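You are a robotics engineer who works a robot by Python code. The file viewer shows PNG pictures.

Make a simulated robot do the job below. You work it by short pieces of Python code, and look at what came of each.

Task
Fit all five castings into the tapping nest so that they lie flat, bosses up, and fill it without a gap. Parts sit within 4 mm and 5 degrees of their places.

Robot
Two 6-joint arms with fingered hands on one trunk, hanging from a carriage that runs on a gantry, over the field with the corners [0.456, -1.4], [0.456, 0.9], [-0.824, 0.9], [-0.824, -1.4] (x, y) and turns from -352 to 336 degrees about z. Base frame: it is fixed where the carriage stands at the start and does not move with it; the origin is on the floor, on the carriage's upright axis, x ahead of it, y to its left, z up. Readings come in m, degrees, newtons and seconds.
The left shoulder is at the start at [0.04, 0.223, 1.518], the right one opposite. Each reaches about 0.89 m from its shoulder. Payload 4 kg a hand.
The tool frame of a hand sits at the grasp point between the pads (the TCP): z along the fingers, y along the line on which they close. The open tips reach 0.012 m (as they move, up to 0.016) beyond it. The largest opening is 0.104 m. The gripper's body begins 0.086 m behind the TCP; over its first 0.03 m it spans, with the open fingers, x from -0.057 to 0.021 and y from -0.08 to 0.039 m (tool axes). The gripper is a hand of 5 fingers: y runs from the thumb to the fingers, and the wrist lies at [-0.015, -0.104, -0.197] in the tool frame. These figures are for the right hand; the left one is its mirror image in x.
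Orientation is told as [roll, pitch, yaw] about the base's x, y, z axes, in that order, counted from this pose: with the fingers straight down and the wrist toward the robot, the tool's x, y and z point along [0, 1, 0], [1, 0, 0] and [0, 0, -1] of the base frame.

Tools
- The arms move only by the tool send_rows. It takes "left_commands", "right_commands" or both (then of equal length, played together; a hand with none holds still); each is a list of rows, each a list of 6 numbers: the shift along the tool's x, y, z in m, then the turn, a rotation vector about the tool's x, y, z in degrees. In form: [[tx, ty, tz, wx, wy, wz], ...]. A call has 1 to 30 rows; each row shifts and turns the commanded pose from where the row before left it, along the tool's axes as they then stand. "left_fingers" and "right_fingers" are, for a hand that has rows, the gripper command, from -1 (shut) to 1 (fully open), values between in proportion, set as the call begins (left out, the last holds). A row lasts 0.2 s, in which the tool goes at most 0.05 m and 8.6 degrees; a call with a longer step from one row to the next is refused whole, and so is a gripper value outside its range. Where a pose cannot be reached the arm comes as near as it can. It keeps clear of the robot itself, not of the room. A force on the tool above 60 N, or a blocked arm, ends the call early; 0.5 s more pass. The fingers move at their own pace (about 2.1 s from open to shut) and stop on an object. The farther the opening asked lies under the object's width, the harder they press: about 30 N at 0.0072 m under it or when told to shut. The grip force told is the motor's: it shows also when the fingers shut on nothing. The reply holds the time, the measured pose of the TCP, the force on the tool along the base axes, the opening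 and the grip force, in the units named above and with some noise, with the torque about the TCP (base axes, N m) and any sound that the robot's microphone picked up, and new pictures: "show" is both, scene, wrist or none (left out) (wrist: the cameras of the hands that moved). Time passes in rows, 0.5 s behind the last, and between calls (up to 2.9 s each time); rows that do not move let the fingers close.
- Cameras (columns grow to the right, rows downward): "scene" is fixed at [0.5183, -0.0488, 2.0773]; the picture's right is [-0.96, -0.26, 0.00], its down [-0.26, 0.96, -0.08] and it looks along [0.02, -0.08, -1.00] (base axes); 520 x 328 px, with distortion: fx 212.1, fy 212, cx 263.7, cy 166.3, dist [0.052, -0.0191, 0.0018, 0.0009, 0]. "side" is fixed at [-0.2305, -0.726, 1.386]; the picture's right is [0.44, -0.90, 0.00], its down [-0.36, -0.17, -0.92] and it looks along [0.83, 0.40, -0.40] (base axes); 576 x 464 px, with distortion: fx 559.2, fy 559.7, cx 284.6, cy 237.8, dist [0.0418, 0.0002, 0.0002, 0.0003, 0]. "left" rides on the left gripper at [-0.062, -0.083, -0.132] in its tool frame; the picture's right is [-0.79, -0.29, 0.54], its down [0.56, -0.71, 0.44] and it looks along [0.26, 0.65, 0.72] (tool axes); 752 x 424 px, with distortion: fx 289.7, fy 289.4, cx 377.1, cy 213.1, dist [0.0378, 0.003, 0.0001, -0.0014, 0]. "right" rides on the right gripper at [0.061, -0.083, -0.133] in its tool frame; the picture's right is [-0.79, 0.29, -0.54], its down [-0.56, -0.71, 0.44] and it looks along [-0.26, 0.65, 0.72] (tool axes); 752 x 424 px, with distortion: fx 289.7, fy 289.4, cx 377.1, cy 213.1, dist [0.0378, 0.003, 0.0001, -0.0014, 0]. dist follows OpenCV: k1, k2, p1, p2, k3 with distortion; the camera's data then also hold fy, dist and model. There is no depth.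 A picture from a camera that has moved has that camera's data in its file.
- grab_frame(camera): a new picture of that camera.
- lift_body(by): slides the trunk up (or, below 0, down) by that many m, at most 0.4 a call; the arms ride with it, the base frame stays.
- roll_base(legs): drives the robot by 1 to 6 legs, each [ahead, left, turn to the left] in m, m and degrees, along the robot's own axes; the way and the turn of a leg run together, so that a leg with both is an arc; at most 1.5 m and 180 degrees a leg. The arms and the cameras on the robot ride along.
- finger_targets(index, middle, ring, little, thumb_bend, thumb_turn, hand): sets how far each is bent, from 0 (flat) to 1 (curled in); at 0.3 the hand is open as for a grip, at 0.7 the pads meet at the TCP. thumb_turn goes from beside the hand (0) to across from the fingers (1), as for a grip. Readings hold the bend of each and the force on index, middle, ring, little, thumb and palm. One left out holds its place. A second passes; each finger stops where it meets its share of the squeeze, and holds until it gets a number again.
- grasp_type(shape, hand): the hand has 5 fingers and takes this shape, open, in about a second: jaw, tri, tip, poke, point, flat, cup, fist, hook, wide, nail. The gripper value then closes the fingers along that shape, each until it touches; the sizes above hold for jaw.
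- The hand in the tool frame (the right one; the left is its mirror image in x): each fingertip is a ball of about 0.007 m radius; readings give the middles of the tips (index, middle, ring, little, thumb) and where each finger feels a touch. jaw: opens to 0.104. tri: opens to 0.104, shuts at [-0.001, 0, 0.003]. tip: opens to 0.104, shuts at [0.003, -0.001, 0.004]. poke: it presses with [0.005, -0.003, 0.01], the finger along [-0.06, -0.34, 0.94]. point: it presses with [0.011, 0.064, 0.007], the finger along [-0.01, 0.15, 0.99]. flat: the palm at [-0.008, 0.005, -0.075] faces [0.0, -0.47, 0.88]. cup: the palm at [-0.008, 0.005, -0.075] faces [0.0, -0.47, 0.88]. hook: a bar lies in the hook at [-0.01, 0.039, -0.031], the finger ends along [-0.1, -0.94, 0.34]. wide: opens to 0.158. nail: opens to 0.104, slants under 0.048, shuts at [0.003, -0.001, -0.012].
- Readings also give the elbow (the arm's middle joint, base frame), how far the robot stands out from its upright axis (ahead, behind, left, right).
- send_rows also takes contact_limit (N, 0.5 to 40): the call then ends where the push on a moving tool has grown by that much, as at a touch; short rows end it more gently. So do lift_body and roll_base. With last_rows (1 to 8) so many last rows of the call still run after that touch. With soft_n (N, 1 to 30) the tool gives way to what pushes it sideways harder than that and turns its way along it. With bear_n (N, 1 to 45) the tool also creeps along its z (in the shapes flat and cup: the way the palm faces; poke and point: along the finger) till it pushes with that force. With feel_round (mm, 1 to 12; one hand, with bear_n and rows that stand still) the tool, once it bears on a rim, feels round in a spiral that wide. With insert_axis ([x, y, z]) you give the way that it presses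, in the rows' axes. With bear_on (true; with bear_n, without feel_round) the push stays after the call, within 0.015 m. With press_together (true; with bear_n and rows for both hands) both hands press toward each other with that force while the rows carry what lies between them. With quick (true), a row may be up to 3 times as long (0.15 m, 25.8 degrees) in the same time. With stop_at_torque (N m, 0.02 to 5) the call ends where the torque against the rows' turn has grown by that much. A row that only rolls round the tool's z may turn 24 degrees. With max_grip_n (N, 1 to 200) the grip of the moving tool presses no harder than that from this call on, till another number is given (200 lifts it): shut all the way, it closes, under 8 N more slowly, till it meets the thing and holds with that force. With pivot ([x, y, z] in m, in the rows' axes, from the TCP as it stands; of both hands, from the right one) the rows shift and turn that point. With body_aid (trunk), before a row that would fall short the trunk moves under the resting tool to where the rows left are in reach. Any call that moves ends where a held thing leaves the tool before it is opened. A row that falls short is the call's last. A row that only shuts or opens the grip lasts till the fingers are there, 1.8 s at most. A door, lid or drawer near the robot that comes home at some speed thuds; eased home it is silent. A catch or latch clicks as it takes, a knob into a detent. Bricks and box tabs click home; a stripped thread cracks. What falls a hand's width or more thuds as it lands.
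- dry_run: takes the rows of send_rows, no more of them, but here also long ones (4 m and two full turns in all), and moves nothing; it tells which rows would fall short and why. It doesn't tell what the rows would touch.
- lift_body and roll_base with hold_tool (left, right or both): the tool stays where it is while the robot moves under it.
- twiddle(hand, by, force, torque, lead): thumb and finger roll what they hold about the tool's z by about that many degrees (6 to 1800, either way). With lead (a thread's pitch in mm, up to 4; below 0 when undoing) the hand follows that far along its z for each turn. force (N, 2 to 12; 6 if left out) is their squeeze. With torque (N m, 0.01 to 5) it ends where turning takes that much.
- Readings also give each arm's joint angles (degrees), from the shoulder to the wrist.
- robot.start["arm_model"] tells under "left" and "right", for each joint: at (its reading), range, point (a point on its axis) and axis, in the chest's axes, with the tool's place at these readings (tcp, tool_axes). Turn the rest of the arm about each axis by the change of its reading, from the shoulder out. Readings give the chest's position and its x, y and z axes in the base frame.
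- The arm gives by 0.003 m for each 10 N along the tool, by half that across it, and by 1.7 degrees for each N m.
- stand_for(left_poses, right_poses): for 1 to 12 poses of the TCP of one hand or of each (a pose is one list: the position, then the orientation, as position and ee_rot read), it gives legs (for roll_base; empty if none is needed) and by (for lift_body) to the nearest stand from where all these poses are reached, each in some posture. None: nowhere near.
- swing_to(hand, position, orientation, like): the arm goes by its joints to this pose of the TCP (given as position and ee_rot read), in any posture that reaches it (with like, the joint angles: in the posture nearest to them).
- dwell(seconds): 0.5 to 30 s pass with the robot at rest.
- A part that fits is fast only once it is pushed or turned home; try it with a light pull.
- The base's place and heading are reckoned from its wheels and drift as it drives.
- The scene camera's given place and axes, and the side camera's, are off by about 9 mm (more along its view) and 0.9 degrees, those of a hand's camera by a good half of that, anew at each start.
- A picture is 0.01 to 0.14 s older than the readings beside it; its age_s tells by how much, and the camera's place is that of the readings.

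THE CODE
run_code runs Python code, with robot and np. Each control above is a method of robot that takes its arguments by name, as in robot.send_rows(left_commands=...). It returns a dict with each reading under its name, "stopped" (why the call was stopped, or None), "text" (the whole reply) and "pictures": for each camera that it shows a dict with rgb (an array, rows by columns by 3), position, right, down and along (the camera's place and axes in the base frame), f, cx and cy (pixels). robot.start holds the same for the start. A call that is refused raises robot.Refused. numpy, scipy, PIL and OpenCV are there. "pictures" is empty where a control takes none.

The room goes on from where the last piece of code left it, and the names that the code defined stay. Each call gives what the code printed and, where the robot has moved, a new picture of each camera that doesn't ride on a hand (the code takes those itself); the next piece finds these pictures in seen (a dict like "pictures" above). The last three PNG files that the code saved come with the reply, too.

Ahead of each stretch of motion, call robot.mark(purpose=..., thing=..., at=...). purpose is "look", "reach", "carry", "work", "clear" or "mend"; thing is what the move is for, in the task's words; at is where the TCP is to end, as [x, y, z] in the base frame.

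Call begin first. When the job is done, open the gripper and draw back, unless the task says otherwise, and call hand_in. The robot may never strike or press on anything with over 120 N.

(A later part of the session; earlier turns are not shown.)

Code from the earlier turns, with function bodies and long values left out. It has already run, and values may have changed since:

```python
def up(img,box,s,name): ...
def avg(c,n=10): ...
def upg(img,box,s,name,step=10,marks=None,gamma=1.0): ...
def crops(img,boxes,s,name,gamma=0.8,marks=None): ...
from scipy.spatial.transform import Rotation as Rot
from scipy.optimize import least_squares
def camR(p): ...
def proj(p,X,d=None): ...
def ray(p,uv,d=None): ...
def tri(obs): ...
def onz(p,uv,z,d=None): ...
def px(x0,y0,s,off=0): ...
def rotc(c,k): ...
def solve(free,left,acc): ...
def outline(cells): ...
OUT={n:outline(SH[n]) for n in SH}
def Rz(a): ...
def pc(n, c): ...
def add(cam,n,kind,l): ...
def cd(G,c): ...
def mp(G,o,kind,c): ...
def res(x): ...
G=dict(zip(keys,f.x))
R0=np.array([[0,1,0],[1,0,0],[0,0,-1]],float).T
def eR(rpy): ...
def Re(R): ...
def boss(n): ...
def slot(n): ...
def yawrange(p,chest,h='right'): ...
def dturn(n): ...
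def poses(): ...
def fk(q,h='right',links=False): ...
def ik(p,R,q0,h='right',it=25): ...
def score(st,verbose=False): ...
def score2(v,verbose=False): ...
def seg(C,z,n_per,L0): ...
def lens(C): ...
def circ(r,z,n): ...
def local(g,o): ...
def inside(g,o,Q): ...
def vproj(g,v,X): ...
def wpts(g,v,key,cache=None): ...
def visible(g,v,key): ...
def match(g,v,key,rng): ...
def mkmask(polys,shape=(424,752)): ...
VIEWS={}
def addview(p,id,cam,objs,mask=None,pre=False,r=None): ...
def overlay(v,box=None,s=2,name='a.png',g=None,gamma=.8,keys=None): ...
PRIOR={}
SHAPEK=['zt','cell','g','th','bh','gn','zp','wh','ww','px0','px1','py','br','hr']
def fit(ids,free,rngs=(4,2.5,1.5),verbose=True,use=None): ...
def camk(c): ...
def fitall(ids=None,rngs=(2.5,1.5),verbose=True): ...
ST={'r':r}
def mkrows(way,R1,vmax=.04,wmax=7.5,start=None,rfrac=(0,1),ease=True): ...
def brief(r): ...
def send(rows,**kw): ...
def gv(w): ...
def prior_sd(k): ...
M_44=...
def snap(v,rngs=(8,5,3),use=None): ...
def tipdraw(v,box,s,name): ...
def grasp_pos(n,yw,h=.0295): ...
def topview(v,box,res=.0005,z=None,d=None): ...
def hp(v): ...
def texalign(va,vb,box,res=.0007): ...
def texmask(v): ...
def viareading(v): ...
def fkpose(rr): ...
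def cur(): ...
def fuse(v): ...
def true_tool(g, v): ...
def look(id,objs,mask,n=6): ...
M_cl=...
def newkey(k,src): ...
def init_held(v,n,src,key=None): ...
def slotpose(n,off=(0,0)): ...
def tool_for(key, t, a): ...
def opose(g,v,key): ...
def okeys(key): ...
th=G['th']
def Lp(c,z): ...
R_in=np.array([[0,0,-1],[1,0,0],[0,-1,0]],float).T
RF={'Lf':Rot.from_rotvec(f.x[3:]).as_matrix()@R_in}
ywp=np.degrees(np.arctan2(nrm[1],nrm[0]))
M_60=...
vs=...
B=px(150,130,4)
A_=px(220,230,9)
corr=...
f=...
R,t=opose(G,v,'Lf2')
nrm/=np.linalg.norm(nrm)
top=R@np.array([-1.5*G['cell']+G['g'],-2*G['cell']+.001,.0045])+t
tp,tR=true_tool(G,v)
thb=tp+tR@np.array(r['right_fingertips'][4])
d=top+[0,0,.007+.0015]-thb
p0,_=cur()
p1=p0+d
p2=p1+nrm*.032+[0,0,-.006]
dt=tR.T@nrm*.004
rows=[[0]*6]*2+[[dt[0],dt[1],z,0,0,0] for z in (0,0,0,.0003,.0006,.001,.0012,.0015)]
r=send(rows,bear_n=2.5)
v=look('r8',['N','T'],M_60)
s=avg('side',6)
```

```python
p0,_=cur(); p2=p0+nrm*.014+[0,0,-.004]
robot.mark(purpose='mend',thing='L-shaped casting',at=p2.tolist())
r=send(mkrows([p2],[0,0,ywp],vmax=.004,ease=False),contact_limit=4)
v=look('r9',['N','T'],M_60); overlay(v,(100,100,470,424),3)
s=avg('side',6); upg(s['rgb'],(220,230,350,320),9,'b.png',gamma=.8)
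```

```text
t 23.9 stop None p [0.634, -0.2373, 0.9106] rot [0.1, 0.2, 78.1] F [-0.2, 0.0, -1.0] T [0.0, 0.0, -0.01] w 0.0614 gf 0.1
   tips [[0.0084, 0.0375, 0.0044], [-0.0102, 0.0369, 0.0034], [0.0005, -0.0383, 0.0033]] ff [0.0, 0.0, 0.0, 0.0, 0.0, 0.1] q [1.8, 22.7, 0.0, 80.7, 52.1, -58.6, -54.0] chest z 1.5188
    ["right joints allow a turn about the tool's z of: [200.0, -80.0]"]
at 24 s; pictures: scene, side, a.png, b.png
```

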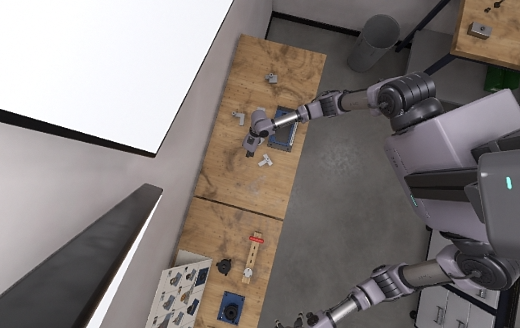

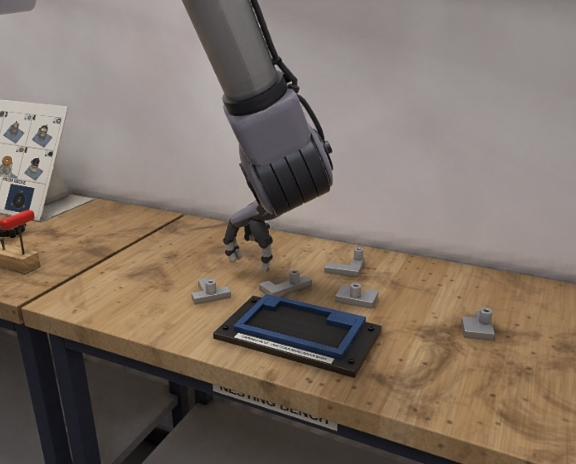

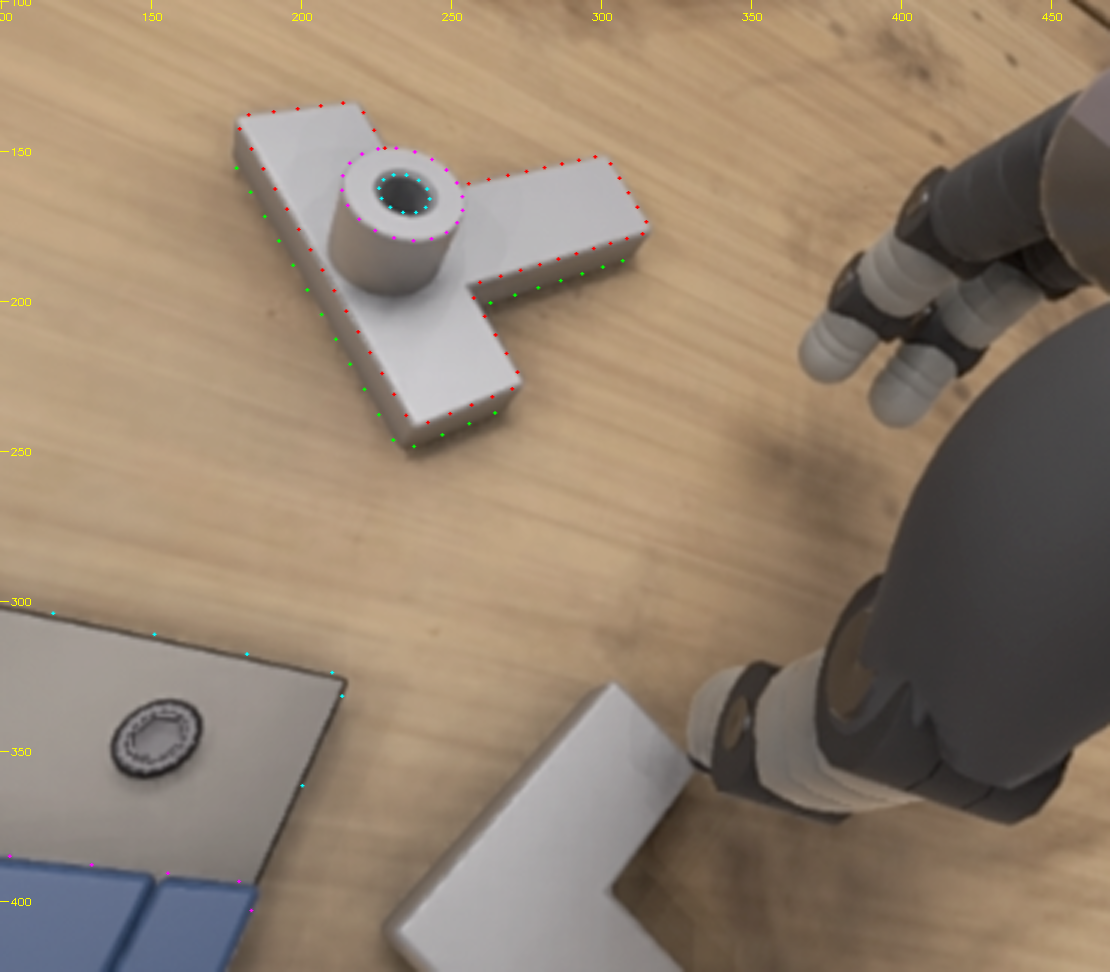

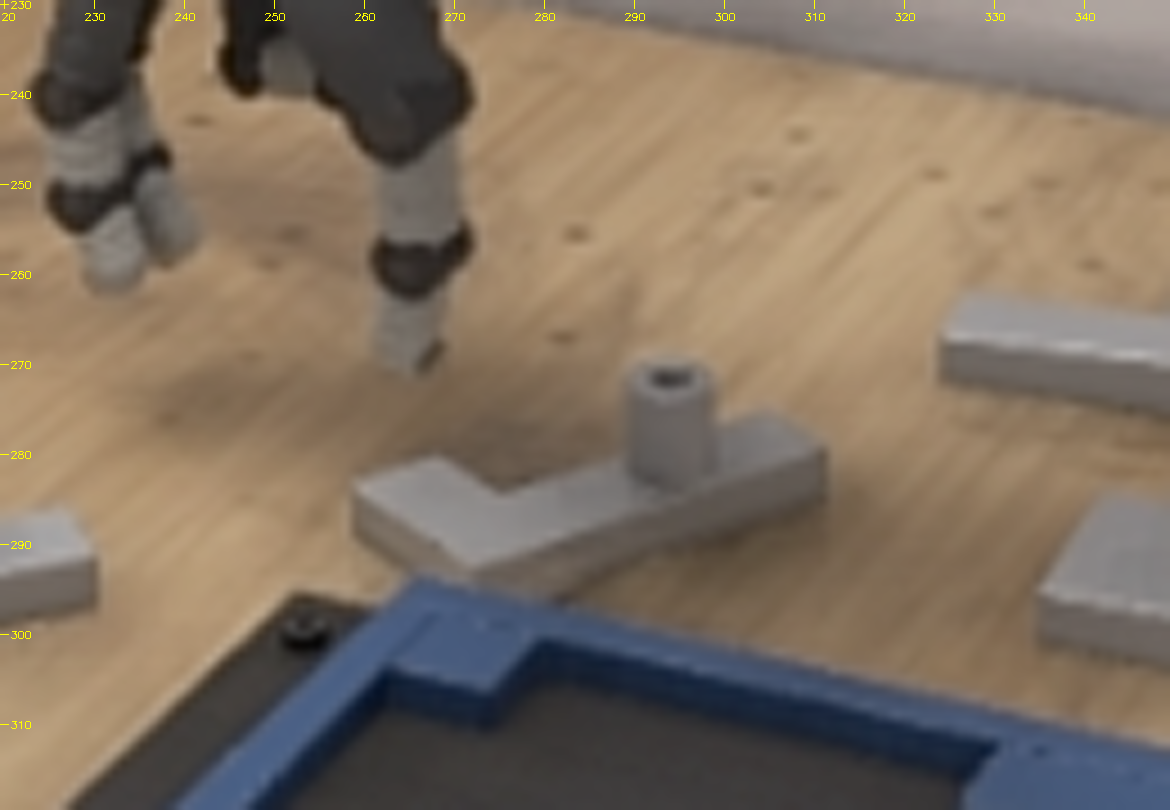

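```python
G['zn']=-.001; PRIOR['zn']=(-.001,.0006); SHAPEK.append('zn')
_op2=opose
def opose(g,v,key):
    R,t=_op2(g,v,key)
    if key[1:2]=='n': t=t+[0,0,g['zn']]
    return R,t
for i in ['r8','r9']: snap(VIEWS[i],(4,3))
vs=addview(s,'s4','side',['N','T','U','V','P'],mkmask([[(222,180),(290,180),(275,245),(270,272),(258,273),(255,250),(243,266),(226,266)]],(464,576)))
A_=px(220,230,9); bt=onz(vs,A_(671,377),G['zt']+G['th']+G['bh'],cd(G,'side')); print(bt)
G.update(L2x=bt[0],L2y=bt[1],L2a=np.radians(-121)); vs['objs'].append('L2'); v['objs'].append('L2')
fit(['s4','r9'],okeys('L2'),(6,4,2),use=['L2'])
M,b=fitall()
overlay(vs,(220,230,350,320),9,'b.png')
yw=np.degrees(G['L2a'])+76; tgt=grasp_pos('L2',yw,.055); print(yw,tgt)
p0,_=cur(); rows=mkrows([p0+[0,-.01,.022],tgt+[0,.02,.016],tgt],[0,0,yw],rfrac=(.05,.95)); print(len(rows))
print(robot.dry_run(right_commands=rows)['text'])
```

```text
snap [-0.0005 -0.0001  0.0003 -0.0002 -0.0009 -0.0002]
snap [-0.0002 -0.0001  0.0001  0.0001  0.      0.0005]
[ 0.6505 -0.3258  0.896 ]
rms s4:L2:104:0.58 r9:L2:31:0.63
L2x 649.33±0.22 | L2y -326.17±0.21 | L2a -118.91±0.36
rms r0:N:216:0.38 r0:L:43:0.42 r0:T:107:0.29 r0:U:72:0.44 r0:V:108:0.46 r1:N:145:0.45 r1:L:106:0.43 r1:T:113:0.45 r1:V:3:0.28 s1:N:242:0.40 s1:L:110:0.42 s1:T:101:0.43 s1:U:102:0.51 s1:V:111:0.63 s1:P:84:0.32 c0:N:250:0.44 c0:L:112:0.53 c0:T:116:0.45 c0:U:116:0.47 c0:V:111:0.52 c0:P:97:0.56 r2:L:98:0.56 r3:L:81:0.67 r4:Lg:78:0.61 r5:N:152:0.76 r5:T:74:0.33 r5:Lf:78:0.53 s2:N:240:0.43 s2:T:101:0.43 s2:U:102:0.48 s2:V:110:0.62 s2:P:85:0.32 s2:Lf:85:0.56 r6:N:115:0.41 r6:Lf:62:0.55 r6:T:108:0.41 r7:N:73:0.48 r7:T:109:0.43 r7:Lf2:39:0.51 s3:N:242:0.41 s3:T:101:0.44 s3:U:102:0.47 s3:V:112:0.63 s3:P:84:0.32 s3:Lf2:82:0.52 r8:N:30:0.41 r8:T:111:0.49 r9:N:16:0.18 r9:T:111:0.53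 r9:L2:32:0.55 s4:N:242:0.41 s4:T:101:0.43 s4:U:101:0.52 s4:V:112:0.62 s4:P:85:0.32 s4:L2:105:0.55
zt 860.78±2.89 | cell 23.93±0.07 | g 0.62±0.04 | th 13.30±0.12 | bh 22.20±0.10 | gn 0.52±0.10 | zp 11.45±0.28 | wh 9.79±0.16 | ww 11.71±0.06 | px0 -80.18±0.21 | px1 60.30±0.21 | py 124.09±0.30 | br 9.76±0.06 | hr 4.10±0.07 | zn -1.00±0.60 | Lx 553.05±1.05 | Ly -45.73±1.08 | La 12.71±0.19 | L2x 649.38±1.06 | L2y -326.46±1.12 | L2a -118.89±0.40 | Lfx 624.59±1.06 | Lfy -338.63±1.08 | Lfz 880.51±2.92 | Lfa -0.07±0.25 | Lfrx 1.01±0.26 | Lfry -0.01±0.34 | Lf2x 643.17±1.10 | Lf2y -335.14±1.14 | Lf2z 873.68±2.96 | Lf2a -1.75±0.43 | Lf2rx -0.15±0.43 | Lf2ry -0.27±0.51 | Lgx 553.95±1.19 | Lgy -47.85±1.21 | Lga 12.68±0.28 | Nx 512.24±0.90 | Ny -400.15±0.95 | Na 0.10±0.14 | Px 655.16±1.65 | Py -679.01±1.54 | Pa 13.92±0.76 | Tx 546.50±0.90 | Ty -201.03±0.95 | Ta 47.38±0.17 | Ux 646.31±1.21 | Uy -451.73±1.20 | Ua 3.58±0.74 | Vx 802.61±1.49 | Vy -405.22±1.46 | Va 8.07±0.48 | right0 2.89±1.65 | right1 0.87±1.46 | right2 2.99±2.20 | right3 -0.48±0.10 | right4 -0.21±0.10 | right5 -0.02±0.11 | dx -0.45±1.28 | dy -0.20±1.31 | da -0.07±0.13
-42.8797325178177 [ 0.6493 -0.325   0.9158]
24
every row is in reach
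right fingertips at the last pose, as now bent (base frame): [[0.682, -0.344, 0.91], [0.669, -0.358, 0.91], [0.625, -0.339, 0.97], [0.612, -0.35, 0.976], [0.621, -0.3, 0.912]]
at 24 s; pictures: scene, side, b.png
```

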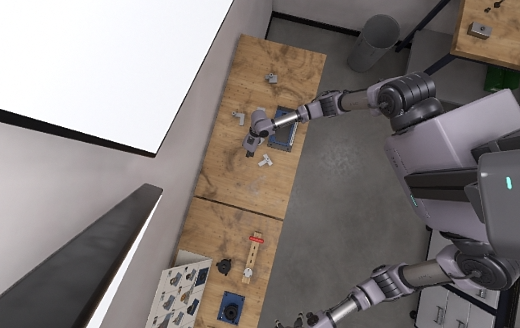

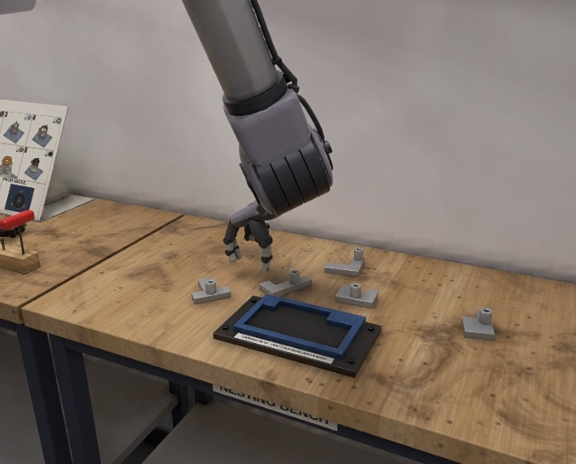

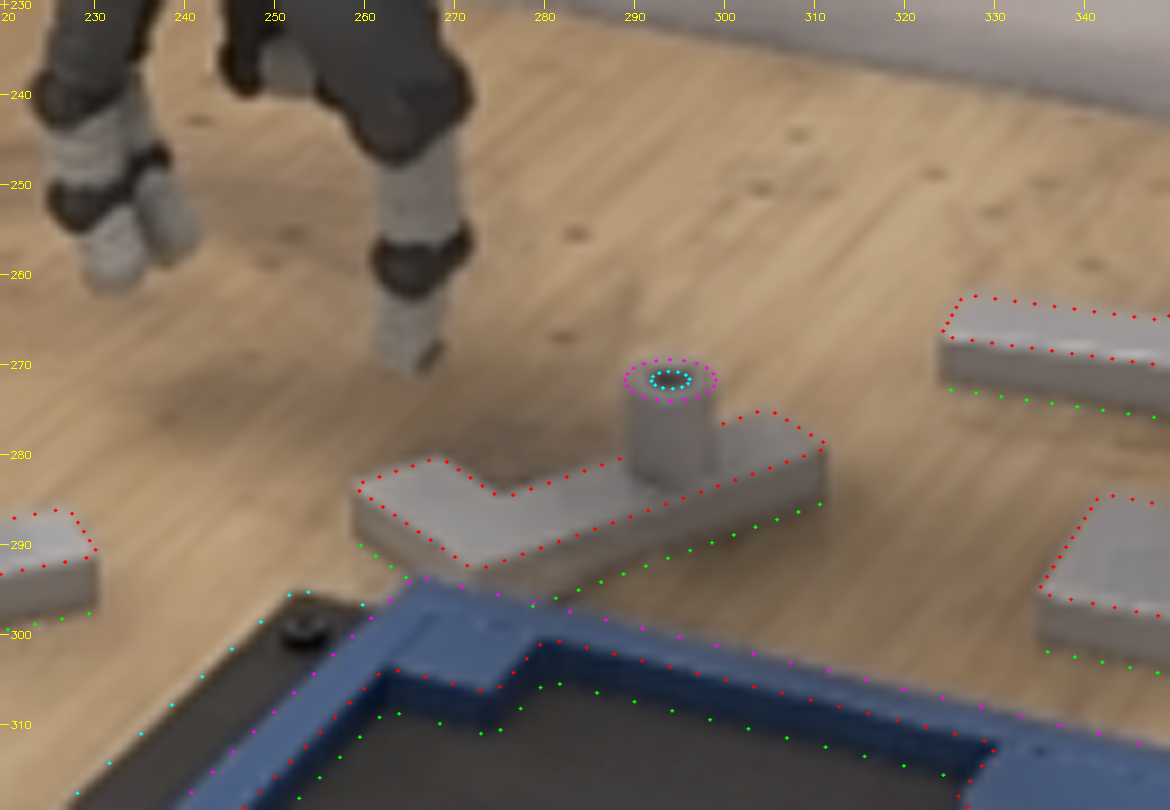

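```python
def grasp_pos(n,yw,h=.0295):
    return np.array([G[n+'x'],G[n+'y'],G['zt']+h])-eR([0,0,yw])@np.array([-.0012,-.001,0])
tgt=grasp_pos('L2',yw,.033)
p0,_=cur(); rows=mkrows([p0+[0,-.01,.022],tgt+[0,0,.035],tgt],[0,0,yw],rfrac=(.03,.8),wmax=8.4); print(len(rows))
robot.mark(purpose='reach',thing='L-shaped casting',at=tgt.tolist())
r=send(rows,right_fingers=gv(.044))
v=look('r10',['N','T','L2'],M_44); snap(v,(4,3))
M,b=fitall(); overlay(v,(100,100,470,424),3)
tp,tR=true_tool(G,v); print('boss in tool',tR.T@(np.array([G['L2x'],G['L2y'],G['zt']+G['th']+G['bh']/2])-tp),tp,Re(tR))
```

```text
25
t 29.3 stop None p [0.6496, -0.3258, 0.8921] rot [0.2, 0.1, -42.9] F [0.2, -0.1, 0.4] T [-0.01, 0.02, 0.0] w 0.0433 gf 0.0
   tips [[0.0073, 0.0288, 0.0041], [-0.0101, 0.0292, 0.0046], [-0.0005, -0.0296, 0.0033]] ff [0.0, 0.1, 0.0, 0.0, 0.0, 0.0] q [1.4, 8.6, 0.0, 70.0, -30.2, -67.7, 91.8] chest z 1.5188
    ["right joints allow a turn about the tool's z of: [90.0, -180.0]"]
snap [-0.0001 -0.0006  0.0013 -0.0034 -0.0021 -0.0002]
rms r0:N:216:0.39 r0:L:43:0.43 r0:T:107:0.29 r0:U:72:0.44 r0:V:108:0.47 r1:N:145:0.51 r1:L:106:0.44 r1:T:113:0.45 s1:N:243:0.41 s1:L:110:0.42 s1:T:101:0.43 s1:U:102:0.51 s1:V:111:0.63 s1:P:84:0.32 c0:N:265:0.43 c0:L:112:0.53 c0:T:116:0.46 c0:U:116:0.48 c0:V:111:0.52 c0:P:97:0.56 r2:L:99:0.56 r3:L:81:0.66 r4:Lg:78:0.60 r5:N:152:0.54 r5:T:74:0.31 r5:Lf:78:0.51 s2:N:241:0.44 s2:T:101:0.43 s2:U:102:0.48 s2:V:110:0.62 s2:P:85:0.32 s2:Lf:85:0.55 r6:N:115:0.36 r6:Lf:61:0.51 r6:T:108:0.41 r7:N:73:0.47 r7:T:109:0.43 r7:Lf2:39:0.49 s3:N:243:0.42 s3:T:101:0.44 s3:U:102:0.48 s3:V:112:0.64 s3:P:85:0.32 s3:Lf2:82:0.52 r8:N:30:0.30 r8:T:111:0.50 r9:N:16:0.21 r9:T:111:0.53 r9:L2:32:0.53 s4:N:243:0.41 s4:T:101:0.43 s4:U:101:0.49 s4:V:112:0.62 s4:P:85:0.32 s4:L2:105:0.55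 r10:N:56:0.45 r10:L2:94:0.66
zt 860.99±2.85 | cell 23.90±0.06 | g 0.60±0.04 | th 13.25±0.12 | bh 22.17±0.10 | gn 0.63±0.09 | zp 11.38±0.25 | wh 9.91±0.14 | ww 11.64±0.05 | px0 -80.04±0.20 | px1 60.39±0.18 | py 124.04±0.26 | br 9.77±0.06 | hr 4.12±0.06 | zn -1.00±0.60 | Lx 552.85±0.60 | Ly -45.65±0.59 | La 12.71±0.18 | L2x 649.07±0.43 | L2y -326.22±0.45 | L2a -118.95±0.20 | Lfx 623.98±0.57 | Lfy -338.38±0.47 | Lfz 881.03±2.89 | Lfa 0.05±0.24 | Lfrx 1.09±0.26 | Lfry 0.13±0.34 | Lf2x 642.82±0.62 | Lf2y -334.99±0.56 | Lf2z 873.92±2.94 | Lf2a -1.81±0.42 | Lf2rx -0.22±0.42 | Lf2ry -0.45±0.50 | Lgx 553.77±0.81 | Lgy -47.77±0.80 | Lga 12.66±0.26 | Nx 511.94±0.45 | Ny -399.93±0.44 | Na 0.07±0.12 | Px 654.83±1.19 | Py -678.63±1.00 | Pa 13.91±0.76 | Tx 546.28±0.42 | Ty -200.93±0.42 | Ta 47.37±0.15 | Ux 646.00±0.71 | Uy -451.48±0.60 | Ua 3.59±0.73 | Vx 802.18±0.93 | Vy -404.99±0.78 | Va 8.14±0.49 | right0 2.91±1.55 | right1 0.77±1.28 | right2 3.19±2.05 | right3 -0.46±0.09 | right4 -0.25±0.08 | right5 0.01±0.10 | dx -0.12±1.04 | dy -0.23±1.14 | da -0.07±0.13
boss in tool [-0.001  -0.0012  0.0073] [ 0.6506 -0.3263  0.8926] [  0.3248   0.1262 -42.9383]
at 29 s; pictures: scene, side, a.png
```

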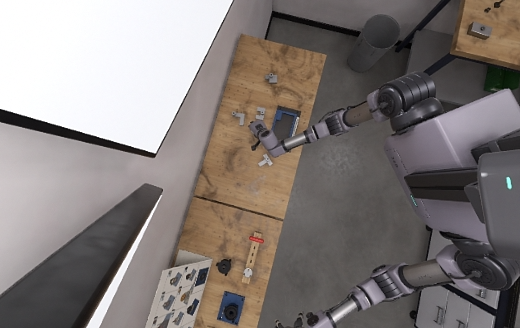

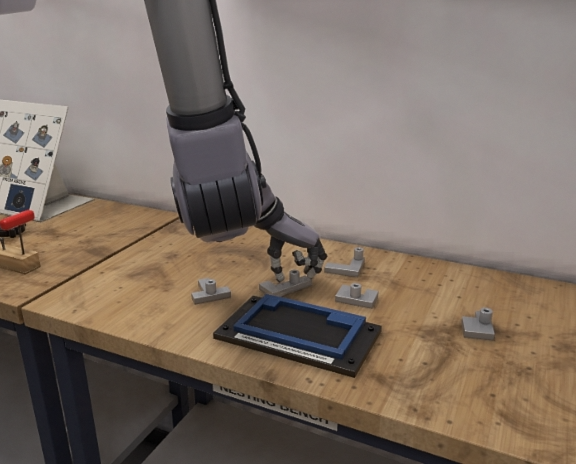

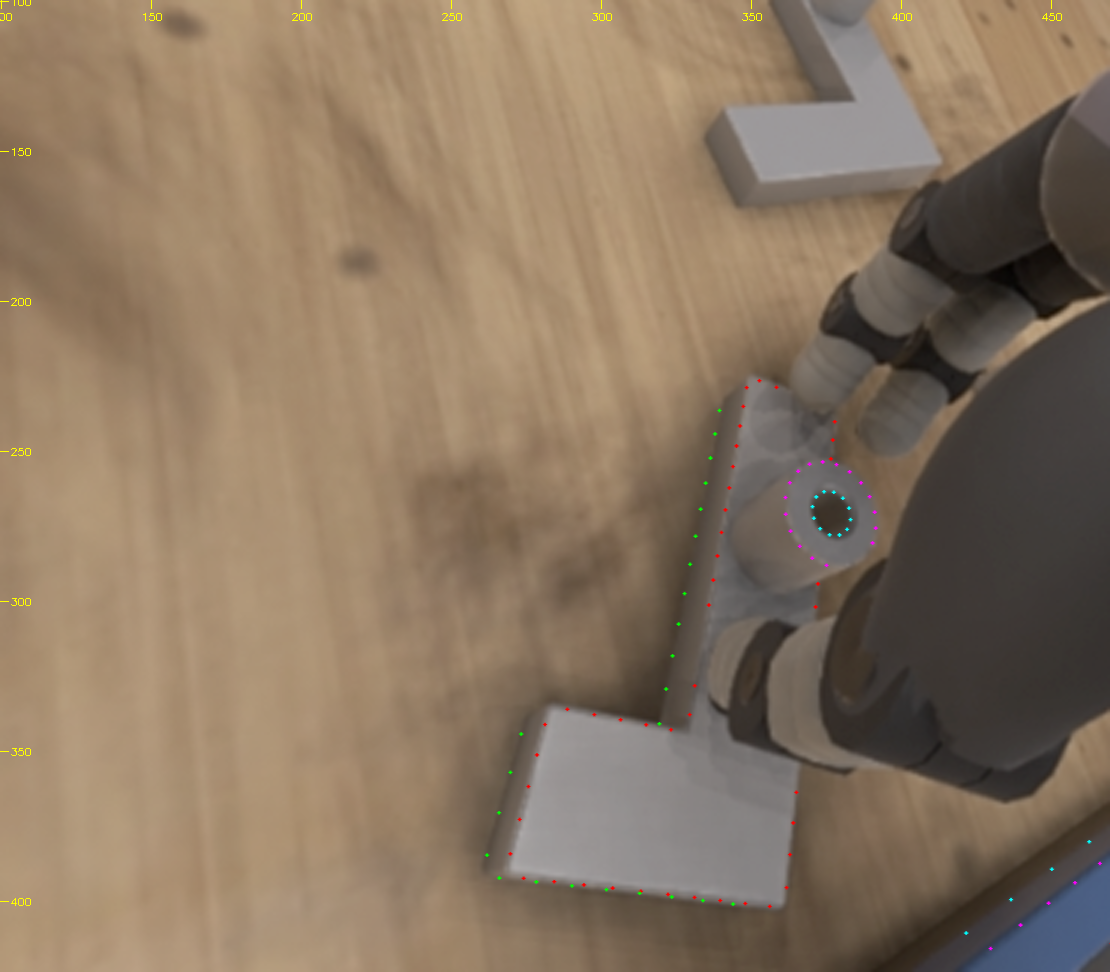

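```python
tgt=grasp_pos('L2',yw,.0275)
robot.mark(purpose='reach',thing='L-shaped casting',at=tgt.tolist())
rows=mkrows([tgt],[0,0,yw],start=(tp,tR)); print(rows)
r=send(rows+[[0]*6]*7,right_fingers=-1,max_grip_n=20)
def dw(s=.5):
    r=robot.dwell(seconds=s); ST['r']=r
    print('t',r['t'],'p',r['right_position'],'Fm',r.get('right_mean force'),'T',r['right_ft_torque'],'w',r['right_width'],'gf',r['right_gripper_force'],'ff',r['right_finger forces'],'\n   tips',r['right_fingertips'][:2]+r['right_fingertips'][4:],'touch',r.get('right_touch'),r['right_bend']); return r
dw(1.0); dw(1.0)
v=look('r11',['N','L2'],M_cl); overlay(v,(230,190,440,424),4)
s=avg('side',6); upg(s['rgb'],(250,230,340,305),11,'b.png',gamma=.8)
```

```text
[[0.0002595451577509361, -0.00016481558242728393, 0.004137768923670921, -0.1259927688893253, -0.3248535138436686, -0.05893607107383708]]
t 31.4 stop None p [0.6501, -0.3245, 0.8877] rot [0.2, 0.1, -42.9] F [0.2, 0.0, -0.4] T [-0.04, -0.03, 0.02] w 0.0107 gf 20.6
   tips [[0.0069, 0.0127, 0.0031], [-0.0094, 0.0124, 0.003], [-0.0016, -0.0129, 0.0022]] ff [10.1, 10.7, 0.1, 0.0, 18.5, 0.0] q [1.7, 8.3, 0.0, 68.7, -30.7, -67.0, 92.3] chest z 1.5188
    ["right joints allow a turn about the tool's z of: [80.0, -170.0]", 'right_mean force: [-0.11, -0.14, 0.16]', 'right_touch: [[0.0034, 0.0079, 0.0037], [-0.006, 0.0104, 0.0052], -, -, [-0.0007, -0.0079, 0.0032]]']
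t 32.4 p [0.6502, -0.3245, 0.8878] Fm [-0.46, -0.07, 0.15] T [0.01, 0.0, 0.02] w 0.0105 gf 20.1 ff [10.3, 10.1, 0.0, 0.0, 18.1, 0.1] 
   tips [[0.0069, 0.0127, 0.0031], [-0.0094, 0.0124, 0.003], [-0.0003, -0.0122, 0.003]] touch [[0.004, 0.0087, 0.0041], [-0.0058, 0.0103, 0.0053], None, None, [0.0006, -0.008, 0.0027]] [0.67, 0.66, 1.0, 1.0, 0.65, 1.0]
t 33.4 p [0.6502, -0.3245, 0.8878] Fm [0.15, -0.08, 0.04] T [0.04, 0.02, 0.0] w 0.0105 gf 19.9 ff [10.5, 10.1, 0.1, 0.1, 18.1, 0.0] 
   tips [[0.0069, 0.0127, 0.0031], [-0.0094, 0.0124, 0.003], [-0.0003, -0.0122, 0.003]] touch [[0.0045, 0.0091, 0.0036], [-0.0059, 0.0101, 0.0054], None, None, [0.0002, -0.0082, 0.0035]] [0.67, 0.66, 1.0, 1.0, 0.65, 1.0]
at 33 s; pictures: scene, side, a.png, b.png
```

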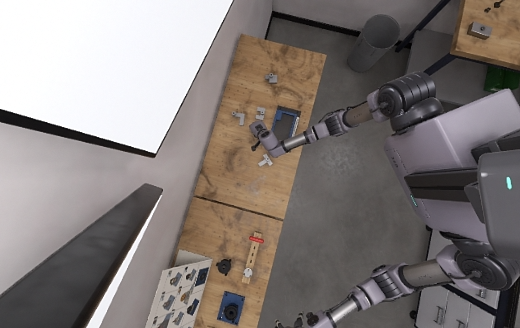

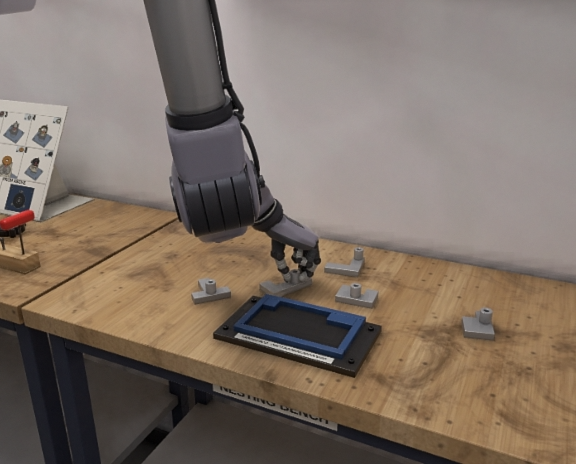

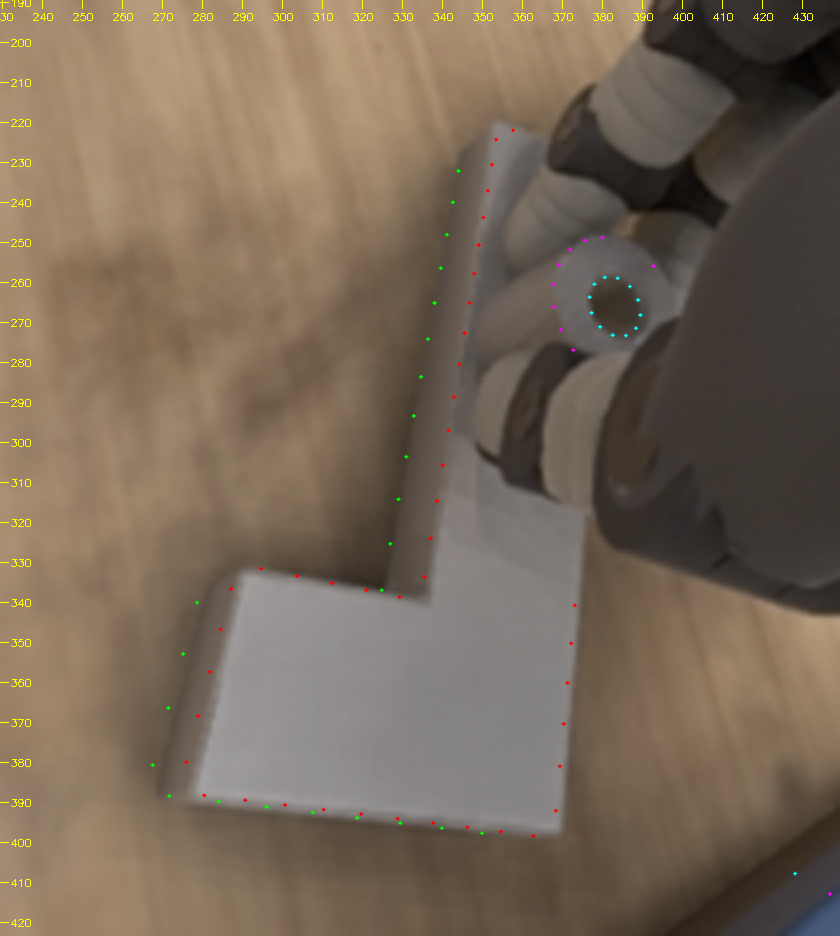

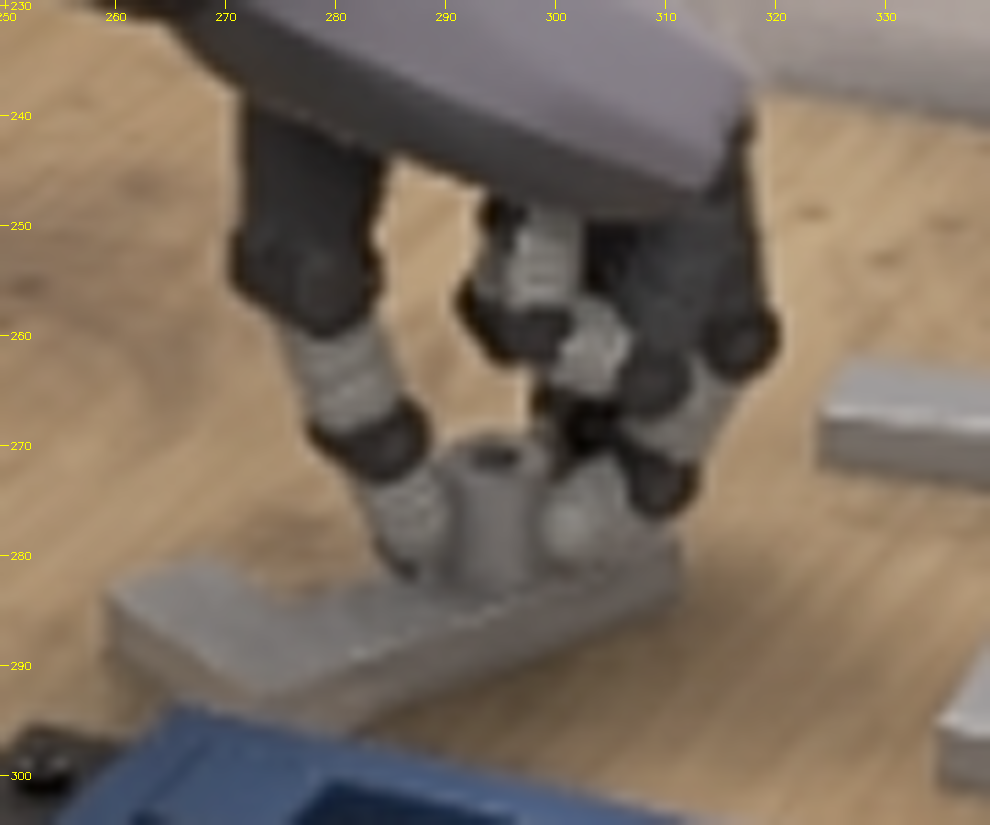

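```python
M_cl=mkmask([[(752,424),(600,424),(530,325),(450,352),(425,348),(380,332),(350,316),(343,298),(347,278),(362,271),(385,273),(395,265),(394,250),(382,243),(370,248),(360,260),(351,252),(355,236),(364,218),(374,198),(388,176),(405,160),(458,124),(500,108),(752,150)]])
v['mask']=M_cl; newkey('Lg2','L2'); v['objs']=['N','Lg2']; fit(['r11'],okeys('Lg2'),(3,2)); init_held(v,'L','Lg2')
p0,_=cur(); robot.mark(purpose='carry',thing='L-shaped casting',at=(p0+[0,0,.008]).tolist())
r=send([[0,0,-.002,0,0,0],[0,0,-.003,0,0,0],[0,0,-.003,0,0,0]])
v=look('r12',['Lh'],M_cl); fit(['r12'],okeys('Lh'),(6,4,2)); 
dw(1.5)
v=look('r13',['Lh'],M_cl); fit(['r13'],okeys('Lh'),(6,4,2)); overlay(v,(230,190,440,424),4)
s=avg('side',6); upg(s['rgb'],(250,230,340,305),11,'b.png',gamma=.8)
```

```text
rms r11:N:53:0.94 r11:Lg2:82:0.72
Lg2x 649.15±0.09 | Lg2y -326.29±0.10 | Lg2a -117.70±0.17
held [-0.0016  0.0006  0.0026] -74.77591835746891
t 34.2 stop None p [0.6484, -0.3253, 0.895] rot [0.2, 0.1, -42.9] F [0.7, 0.6, -1.0] T [-0.04, -0.02, 0.02] w 0.0105 gf 19.6
   tips [[0.0069, 0.0127, 0.0031], [-0.0094, 0.0124, 0.003], [-0.0003, -0.0122, 0.003]] ff [10.4, 10.0, 0.0, 0.0, 18.1, 0.1] q [1.2, 8.5, 0.0, 70.9, -30.1, -68.5, 91.4] chest z 1.5188
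    ["right joints allow a turn about the tool's z of: [90.0, -180.0]", 'right_touch: [[0.0037, 0.0089, 0.0043], [-0.0061, 0.0104, 0.0057], -, -, [-0.0008, -0.0078, 0.0025]]']
rms r12:Lh:84:0.55
Lhx -1.47±0.18 | Lhy 0.38±0.13 | Lhz 1.74±0.40 | Lha -74.76±0.19 | Lhrx -0.38±0.35 | Lhry 0.62±0.34
t 35.7 p [0.6486, -0.3252, 0.8949] Fm [0.08, -0.07, -1.13] T [0.03, -0.02, 0.0] w 0.0105 gf 20.1 ff [10.4, 10.1, 0.0, 0.1, 18.0, 0.0] 
   tips [[0.0069, 0.0127, 0.0031], [-0.0094, 0.0124, 0.003], [-0.0003, -0.0122, 0.003]] touch [[0.0051, 0.0087, 0.0036], [-0.0062, 0.0099, 0.0051], None, None, [-0.0002, -0.0085, 0.0033]] [0.67, 0.66, 1.0, 1.0, 0.65, 1.0]
rms r13:Lh:84:0.54
Lhx -1.46±0.18 | Lhy 0.38±0.13 | Lhz 1.71±0.40 | Lha -74.76±0.19 | Lhrx -0.39±0.35 | Lhry 0.63±0.34
at 36 s; pictures: scene, side, a.png, b.png
```

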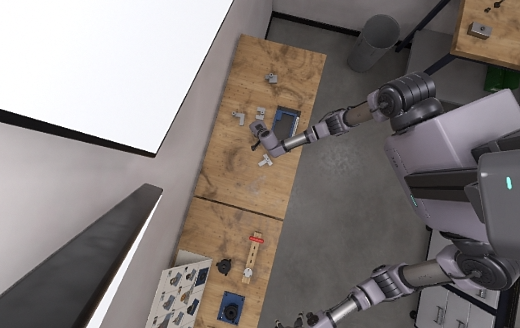

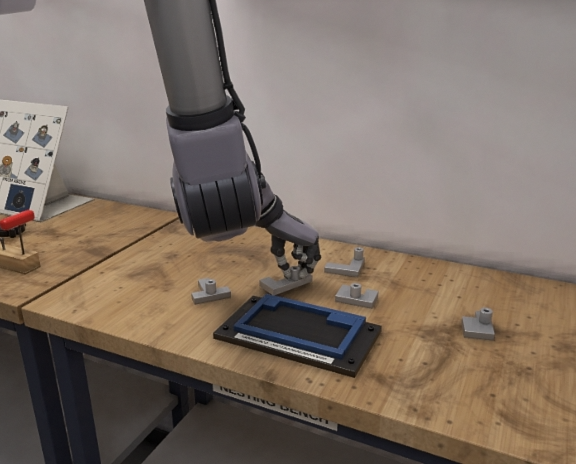

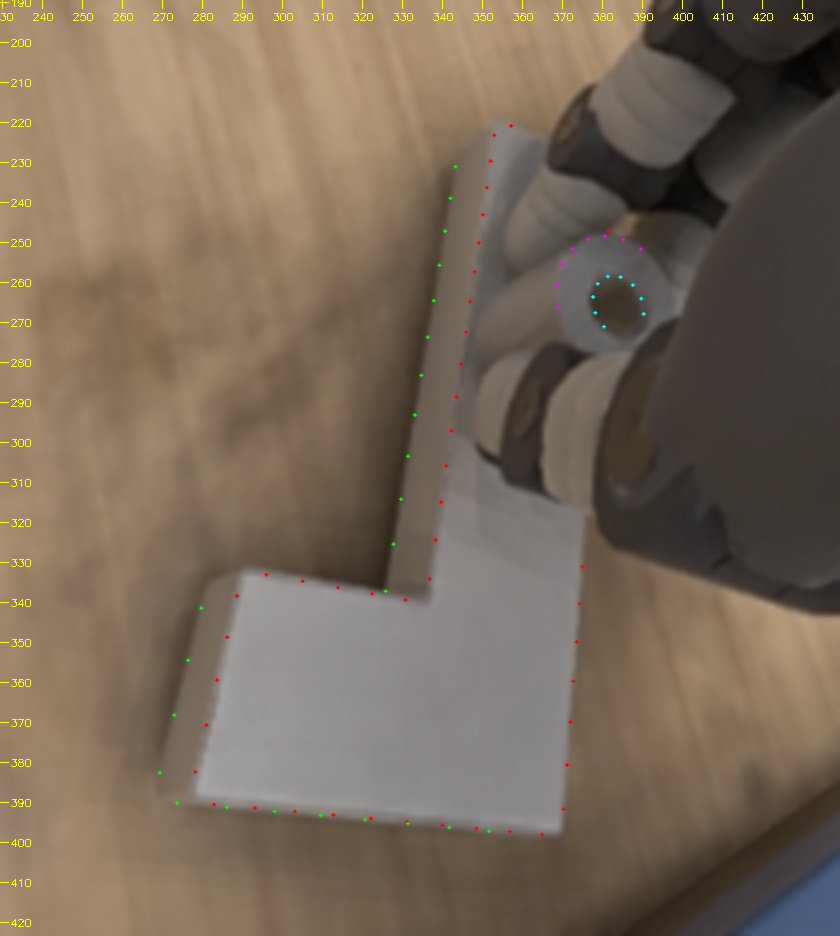

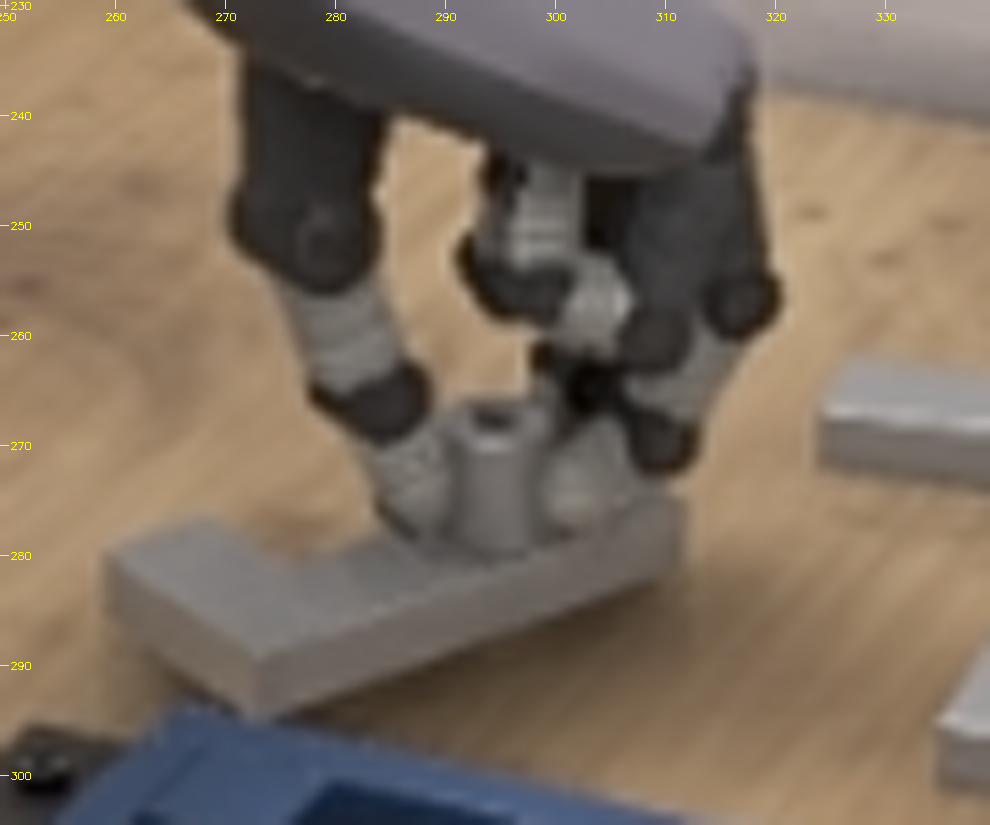

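```python
def init_held(v,n,src,key=None):
    key=key or n+'h'; tp,tR=true_tool(G,v); R,t=opose(G,v,src); c=tR.T@(t+R@[0,0,G['th']+G['bh']/2]-tp)
    Rrel=tR.T@R
    f=least_squares(lambda x:Rot.from_matrix((Rot.from_rotvec([x[0],x[1],0]).as_matrix()@R0.T@Rz(x[2])).T@Rrel).as_rotvec(),[0,0,np.radians((np.degrees(G[src+'a'])-Re(tR)[2]+180)%360-180)])
    G.update({key+'x':c[0],key+'y':c[1],key+'z':c[2],key+'a':f.x[2],key+'rx':f.x[0],key+'ry':f.x[1]}); print('held',c,np.degrees(f.x))
    PRIOR[key+'z']=(c[2],.0004); PRIOR[key+'rx']=(f.x[0],.003); PRIOR[key+'ry']=(f.x[1],.003)
VIEWS['r11']['objs']=['N','Lg2','V']; VIEWS['r10']['objs'].append('V'); VIEWS['r13']['objs']=['Lh','V','N']; del VIEWS['r12']
snap(VIEWS['r11'],(3,2),use=['N','V']); snap(VIEWS['r13'],(3,2),use=['N','V']); fit(['r11'],okeys('Lg2'),(3,2))
M,b=fitall(verbose=False); init_held(VIEWS['r11'],'L','Lg2'); fit(['r13'],okeys('Lh'),(3,2),use=['Lh'])
def place_pose(n,h,off=(0,0),da=0,key=None):
    t,a=slotpose(n,off); return tool_for(key or n+'h',t+[0,0,G['zn']+h],a+np.radians(da))
tp,tR=place_pose('L',G['wh']+.005); print(tp,Re(tR))
p0,_=cur(); zc=tp[2]+.008
rows=mkrows([[p0[0],p0[1],zc],[tp[0],tp[1],zc],tp],Re(tR),vmax=.02,rfrac=(.1,.95),wmax=7.5); print(len(rows))
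print(robot.dry_run(right_commands=rows)['text'])
robot.mark(purpose='carry',thing='L-shaped casting',at=tp.tolist())
r=send(rows)
v=look('r14',['N','Lh','T'],M_cl); overlay(v,(0,100,470,424),3)
```

```text
snap [ 0.0005 -0.0008  0.0006 -0.0018 -0.0016  0.0004]
snap [ 0.0003 -0.001   0.0007 -0.0019 -0.001  -0.0013]
rms r11:N:53:0.40 r11:Lg2:83:0.72 r11:V:107:0.50
Lg2x 649.65±0.09 | Lg2y -326.74±0.10 | Lg2a -117.71±0.17
held [-0.0013  0.0009  0.0027] [ -0.1447  -0.1958 -74.7457]
rms r13:Lh:84:0.56
Lhx -1.31±0.14 | Lhy 0.86±0.10 | Lhz 2.53±0.26 | Lha -74.87±0.17 | Lhrx -0.16±0.16 | Lhry -0.14±0.16
[ 0.5461 -0.3761  0.9129] [ 0.1362  0.1591 74.9441]
24
every row is in reach
right fingertips at the last pose, as now bent (base frame): [[0.544, -0.363, 0.91], [0.56, -0.367, 0.911], [0.572, -0.388, 0.98], [0.587, -0.394, 0.985], [0.544, -0.389, 0.911]]
t 40.9 stop None p [0.5468, -0.3749, 0.9141] rot [0.2, 0.6, 74.7] F [0.5, -0.3, -1.4] T [0.0, -0.03, 0.05] w 0.0102 gf 20.4
   tips [[0.0069, 0.0127, 0.0031], [-0.0094, 0.0124, 0.003], [0.0011, -0.0127, 0.0029]] ff [10.8, 10.8, 0.0, 0.1, 17.7, 0.0] q [-27.9, 41.0, 0.0, 98.6, 67.2, -40.1, -48.5] chest z 1.5188
    ["right joints allow a turn about the tool's z of: [200.0, -110.0]", 'right_touch: [[0.0038, 0.0078, 0.0038], [-0.0061, 0.0089, 0.0045], -, -, [0.0003, -0.0087, 0.0034]]']
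at 41 s; pictures: scene, side, a.png
```

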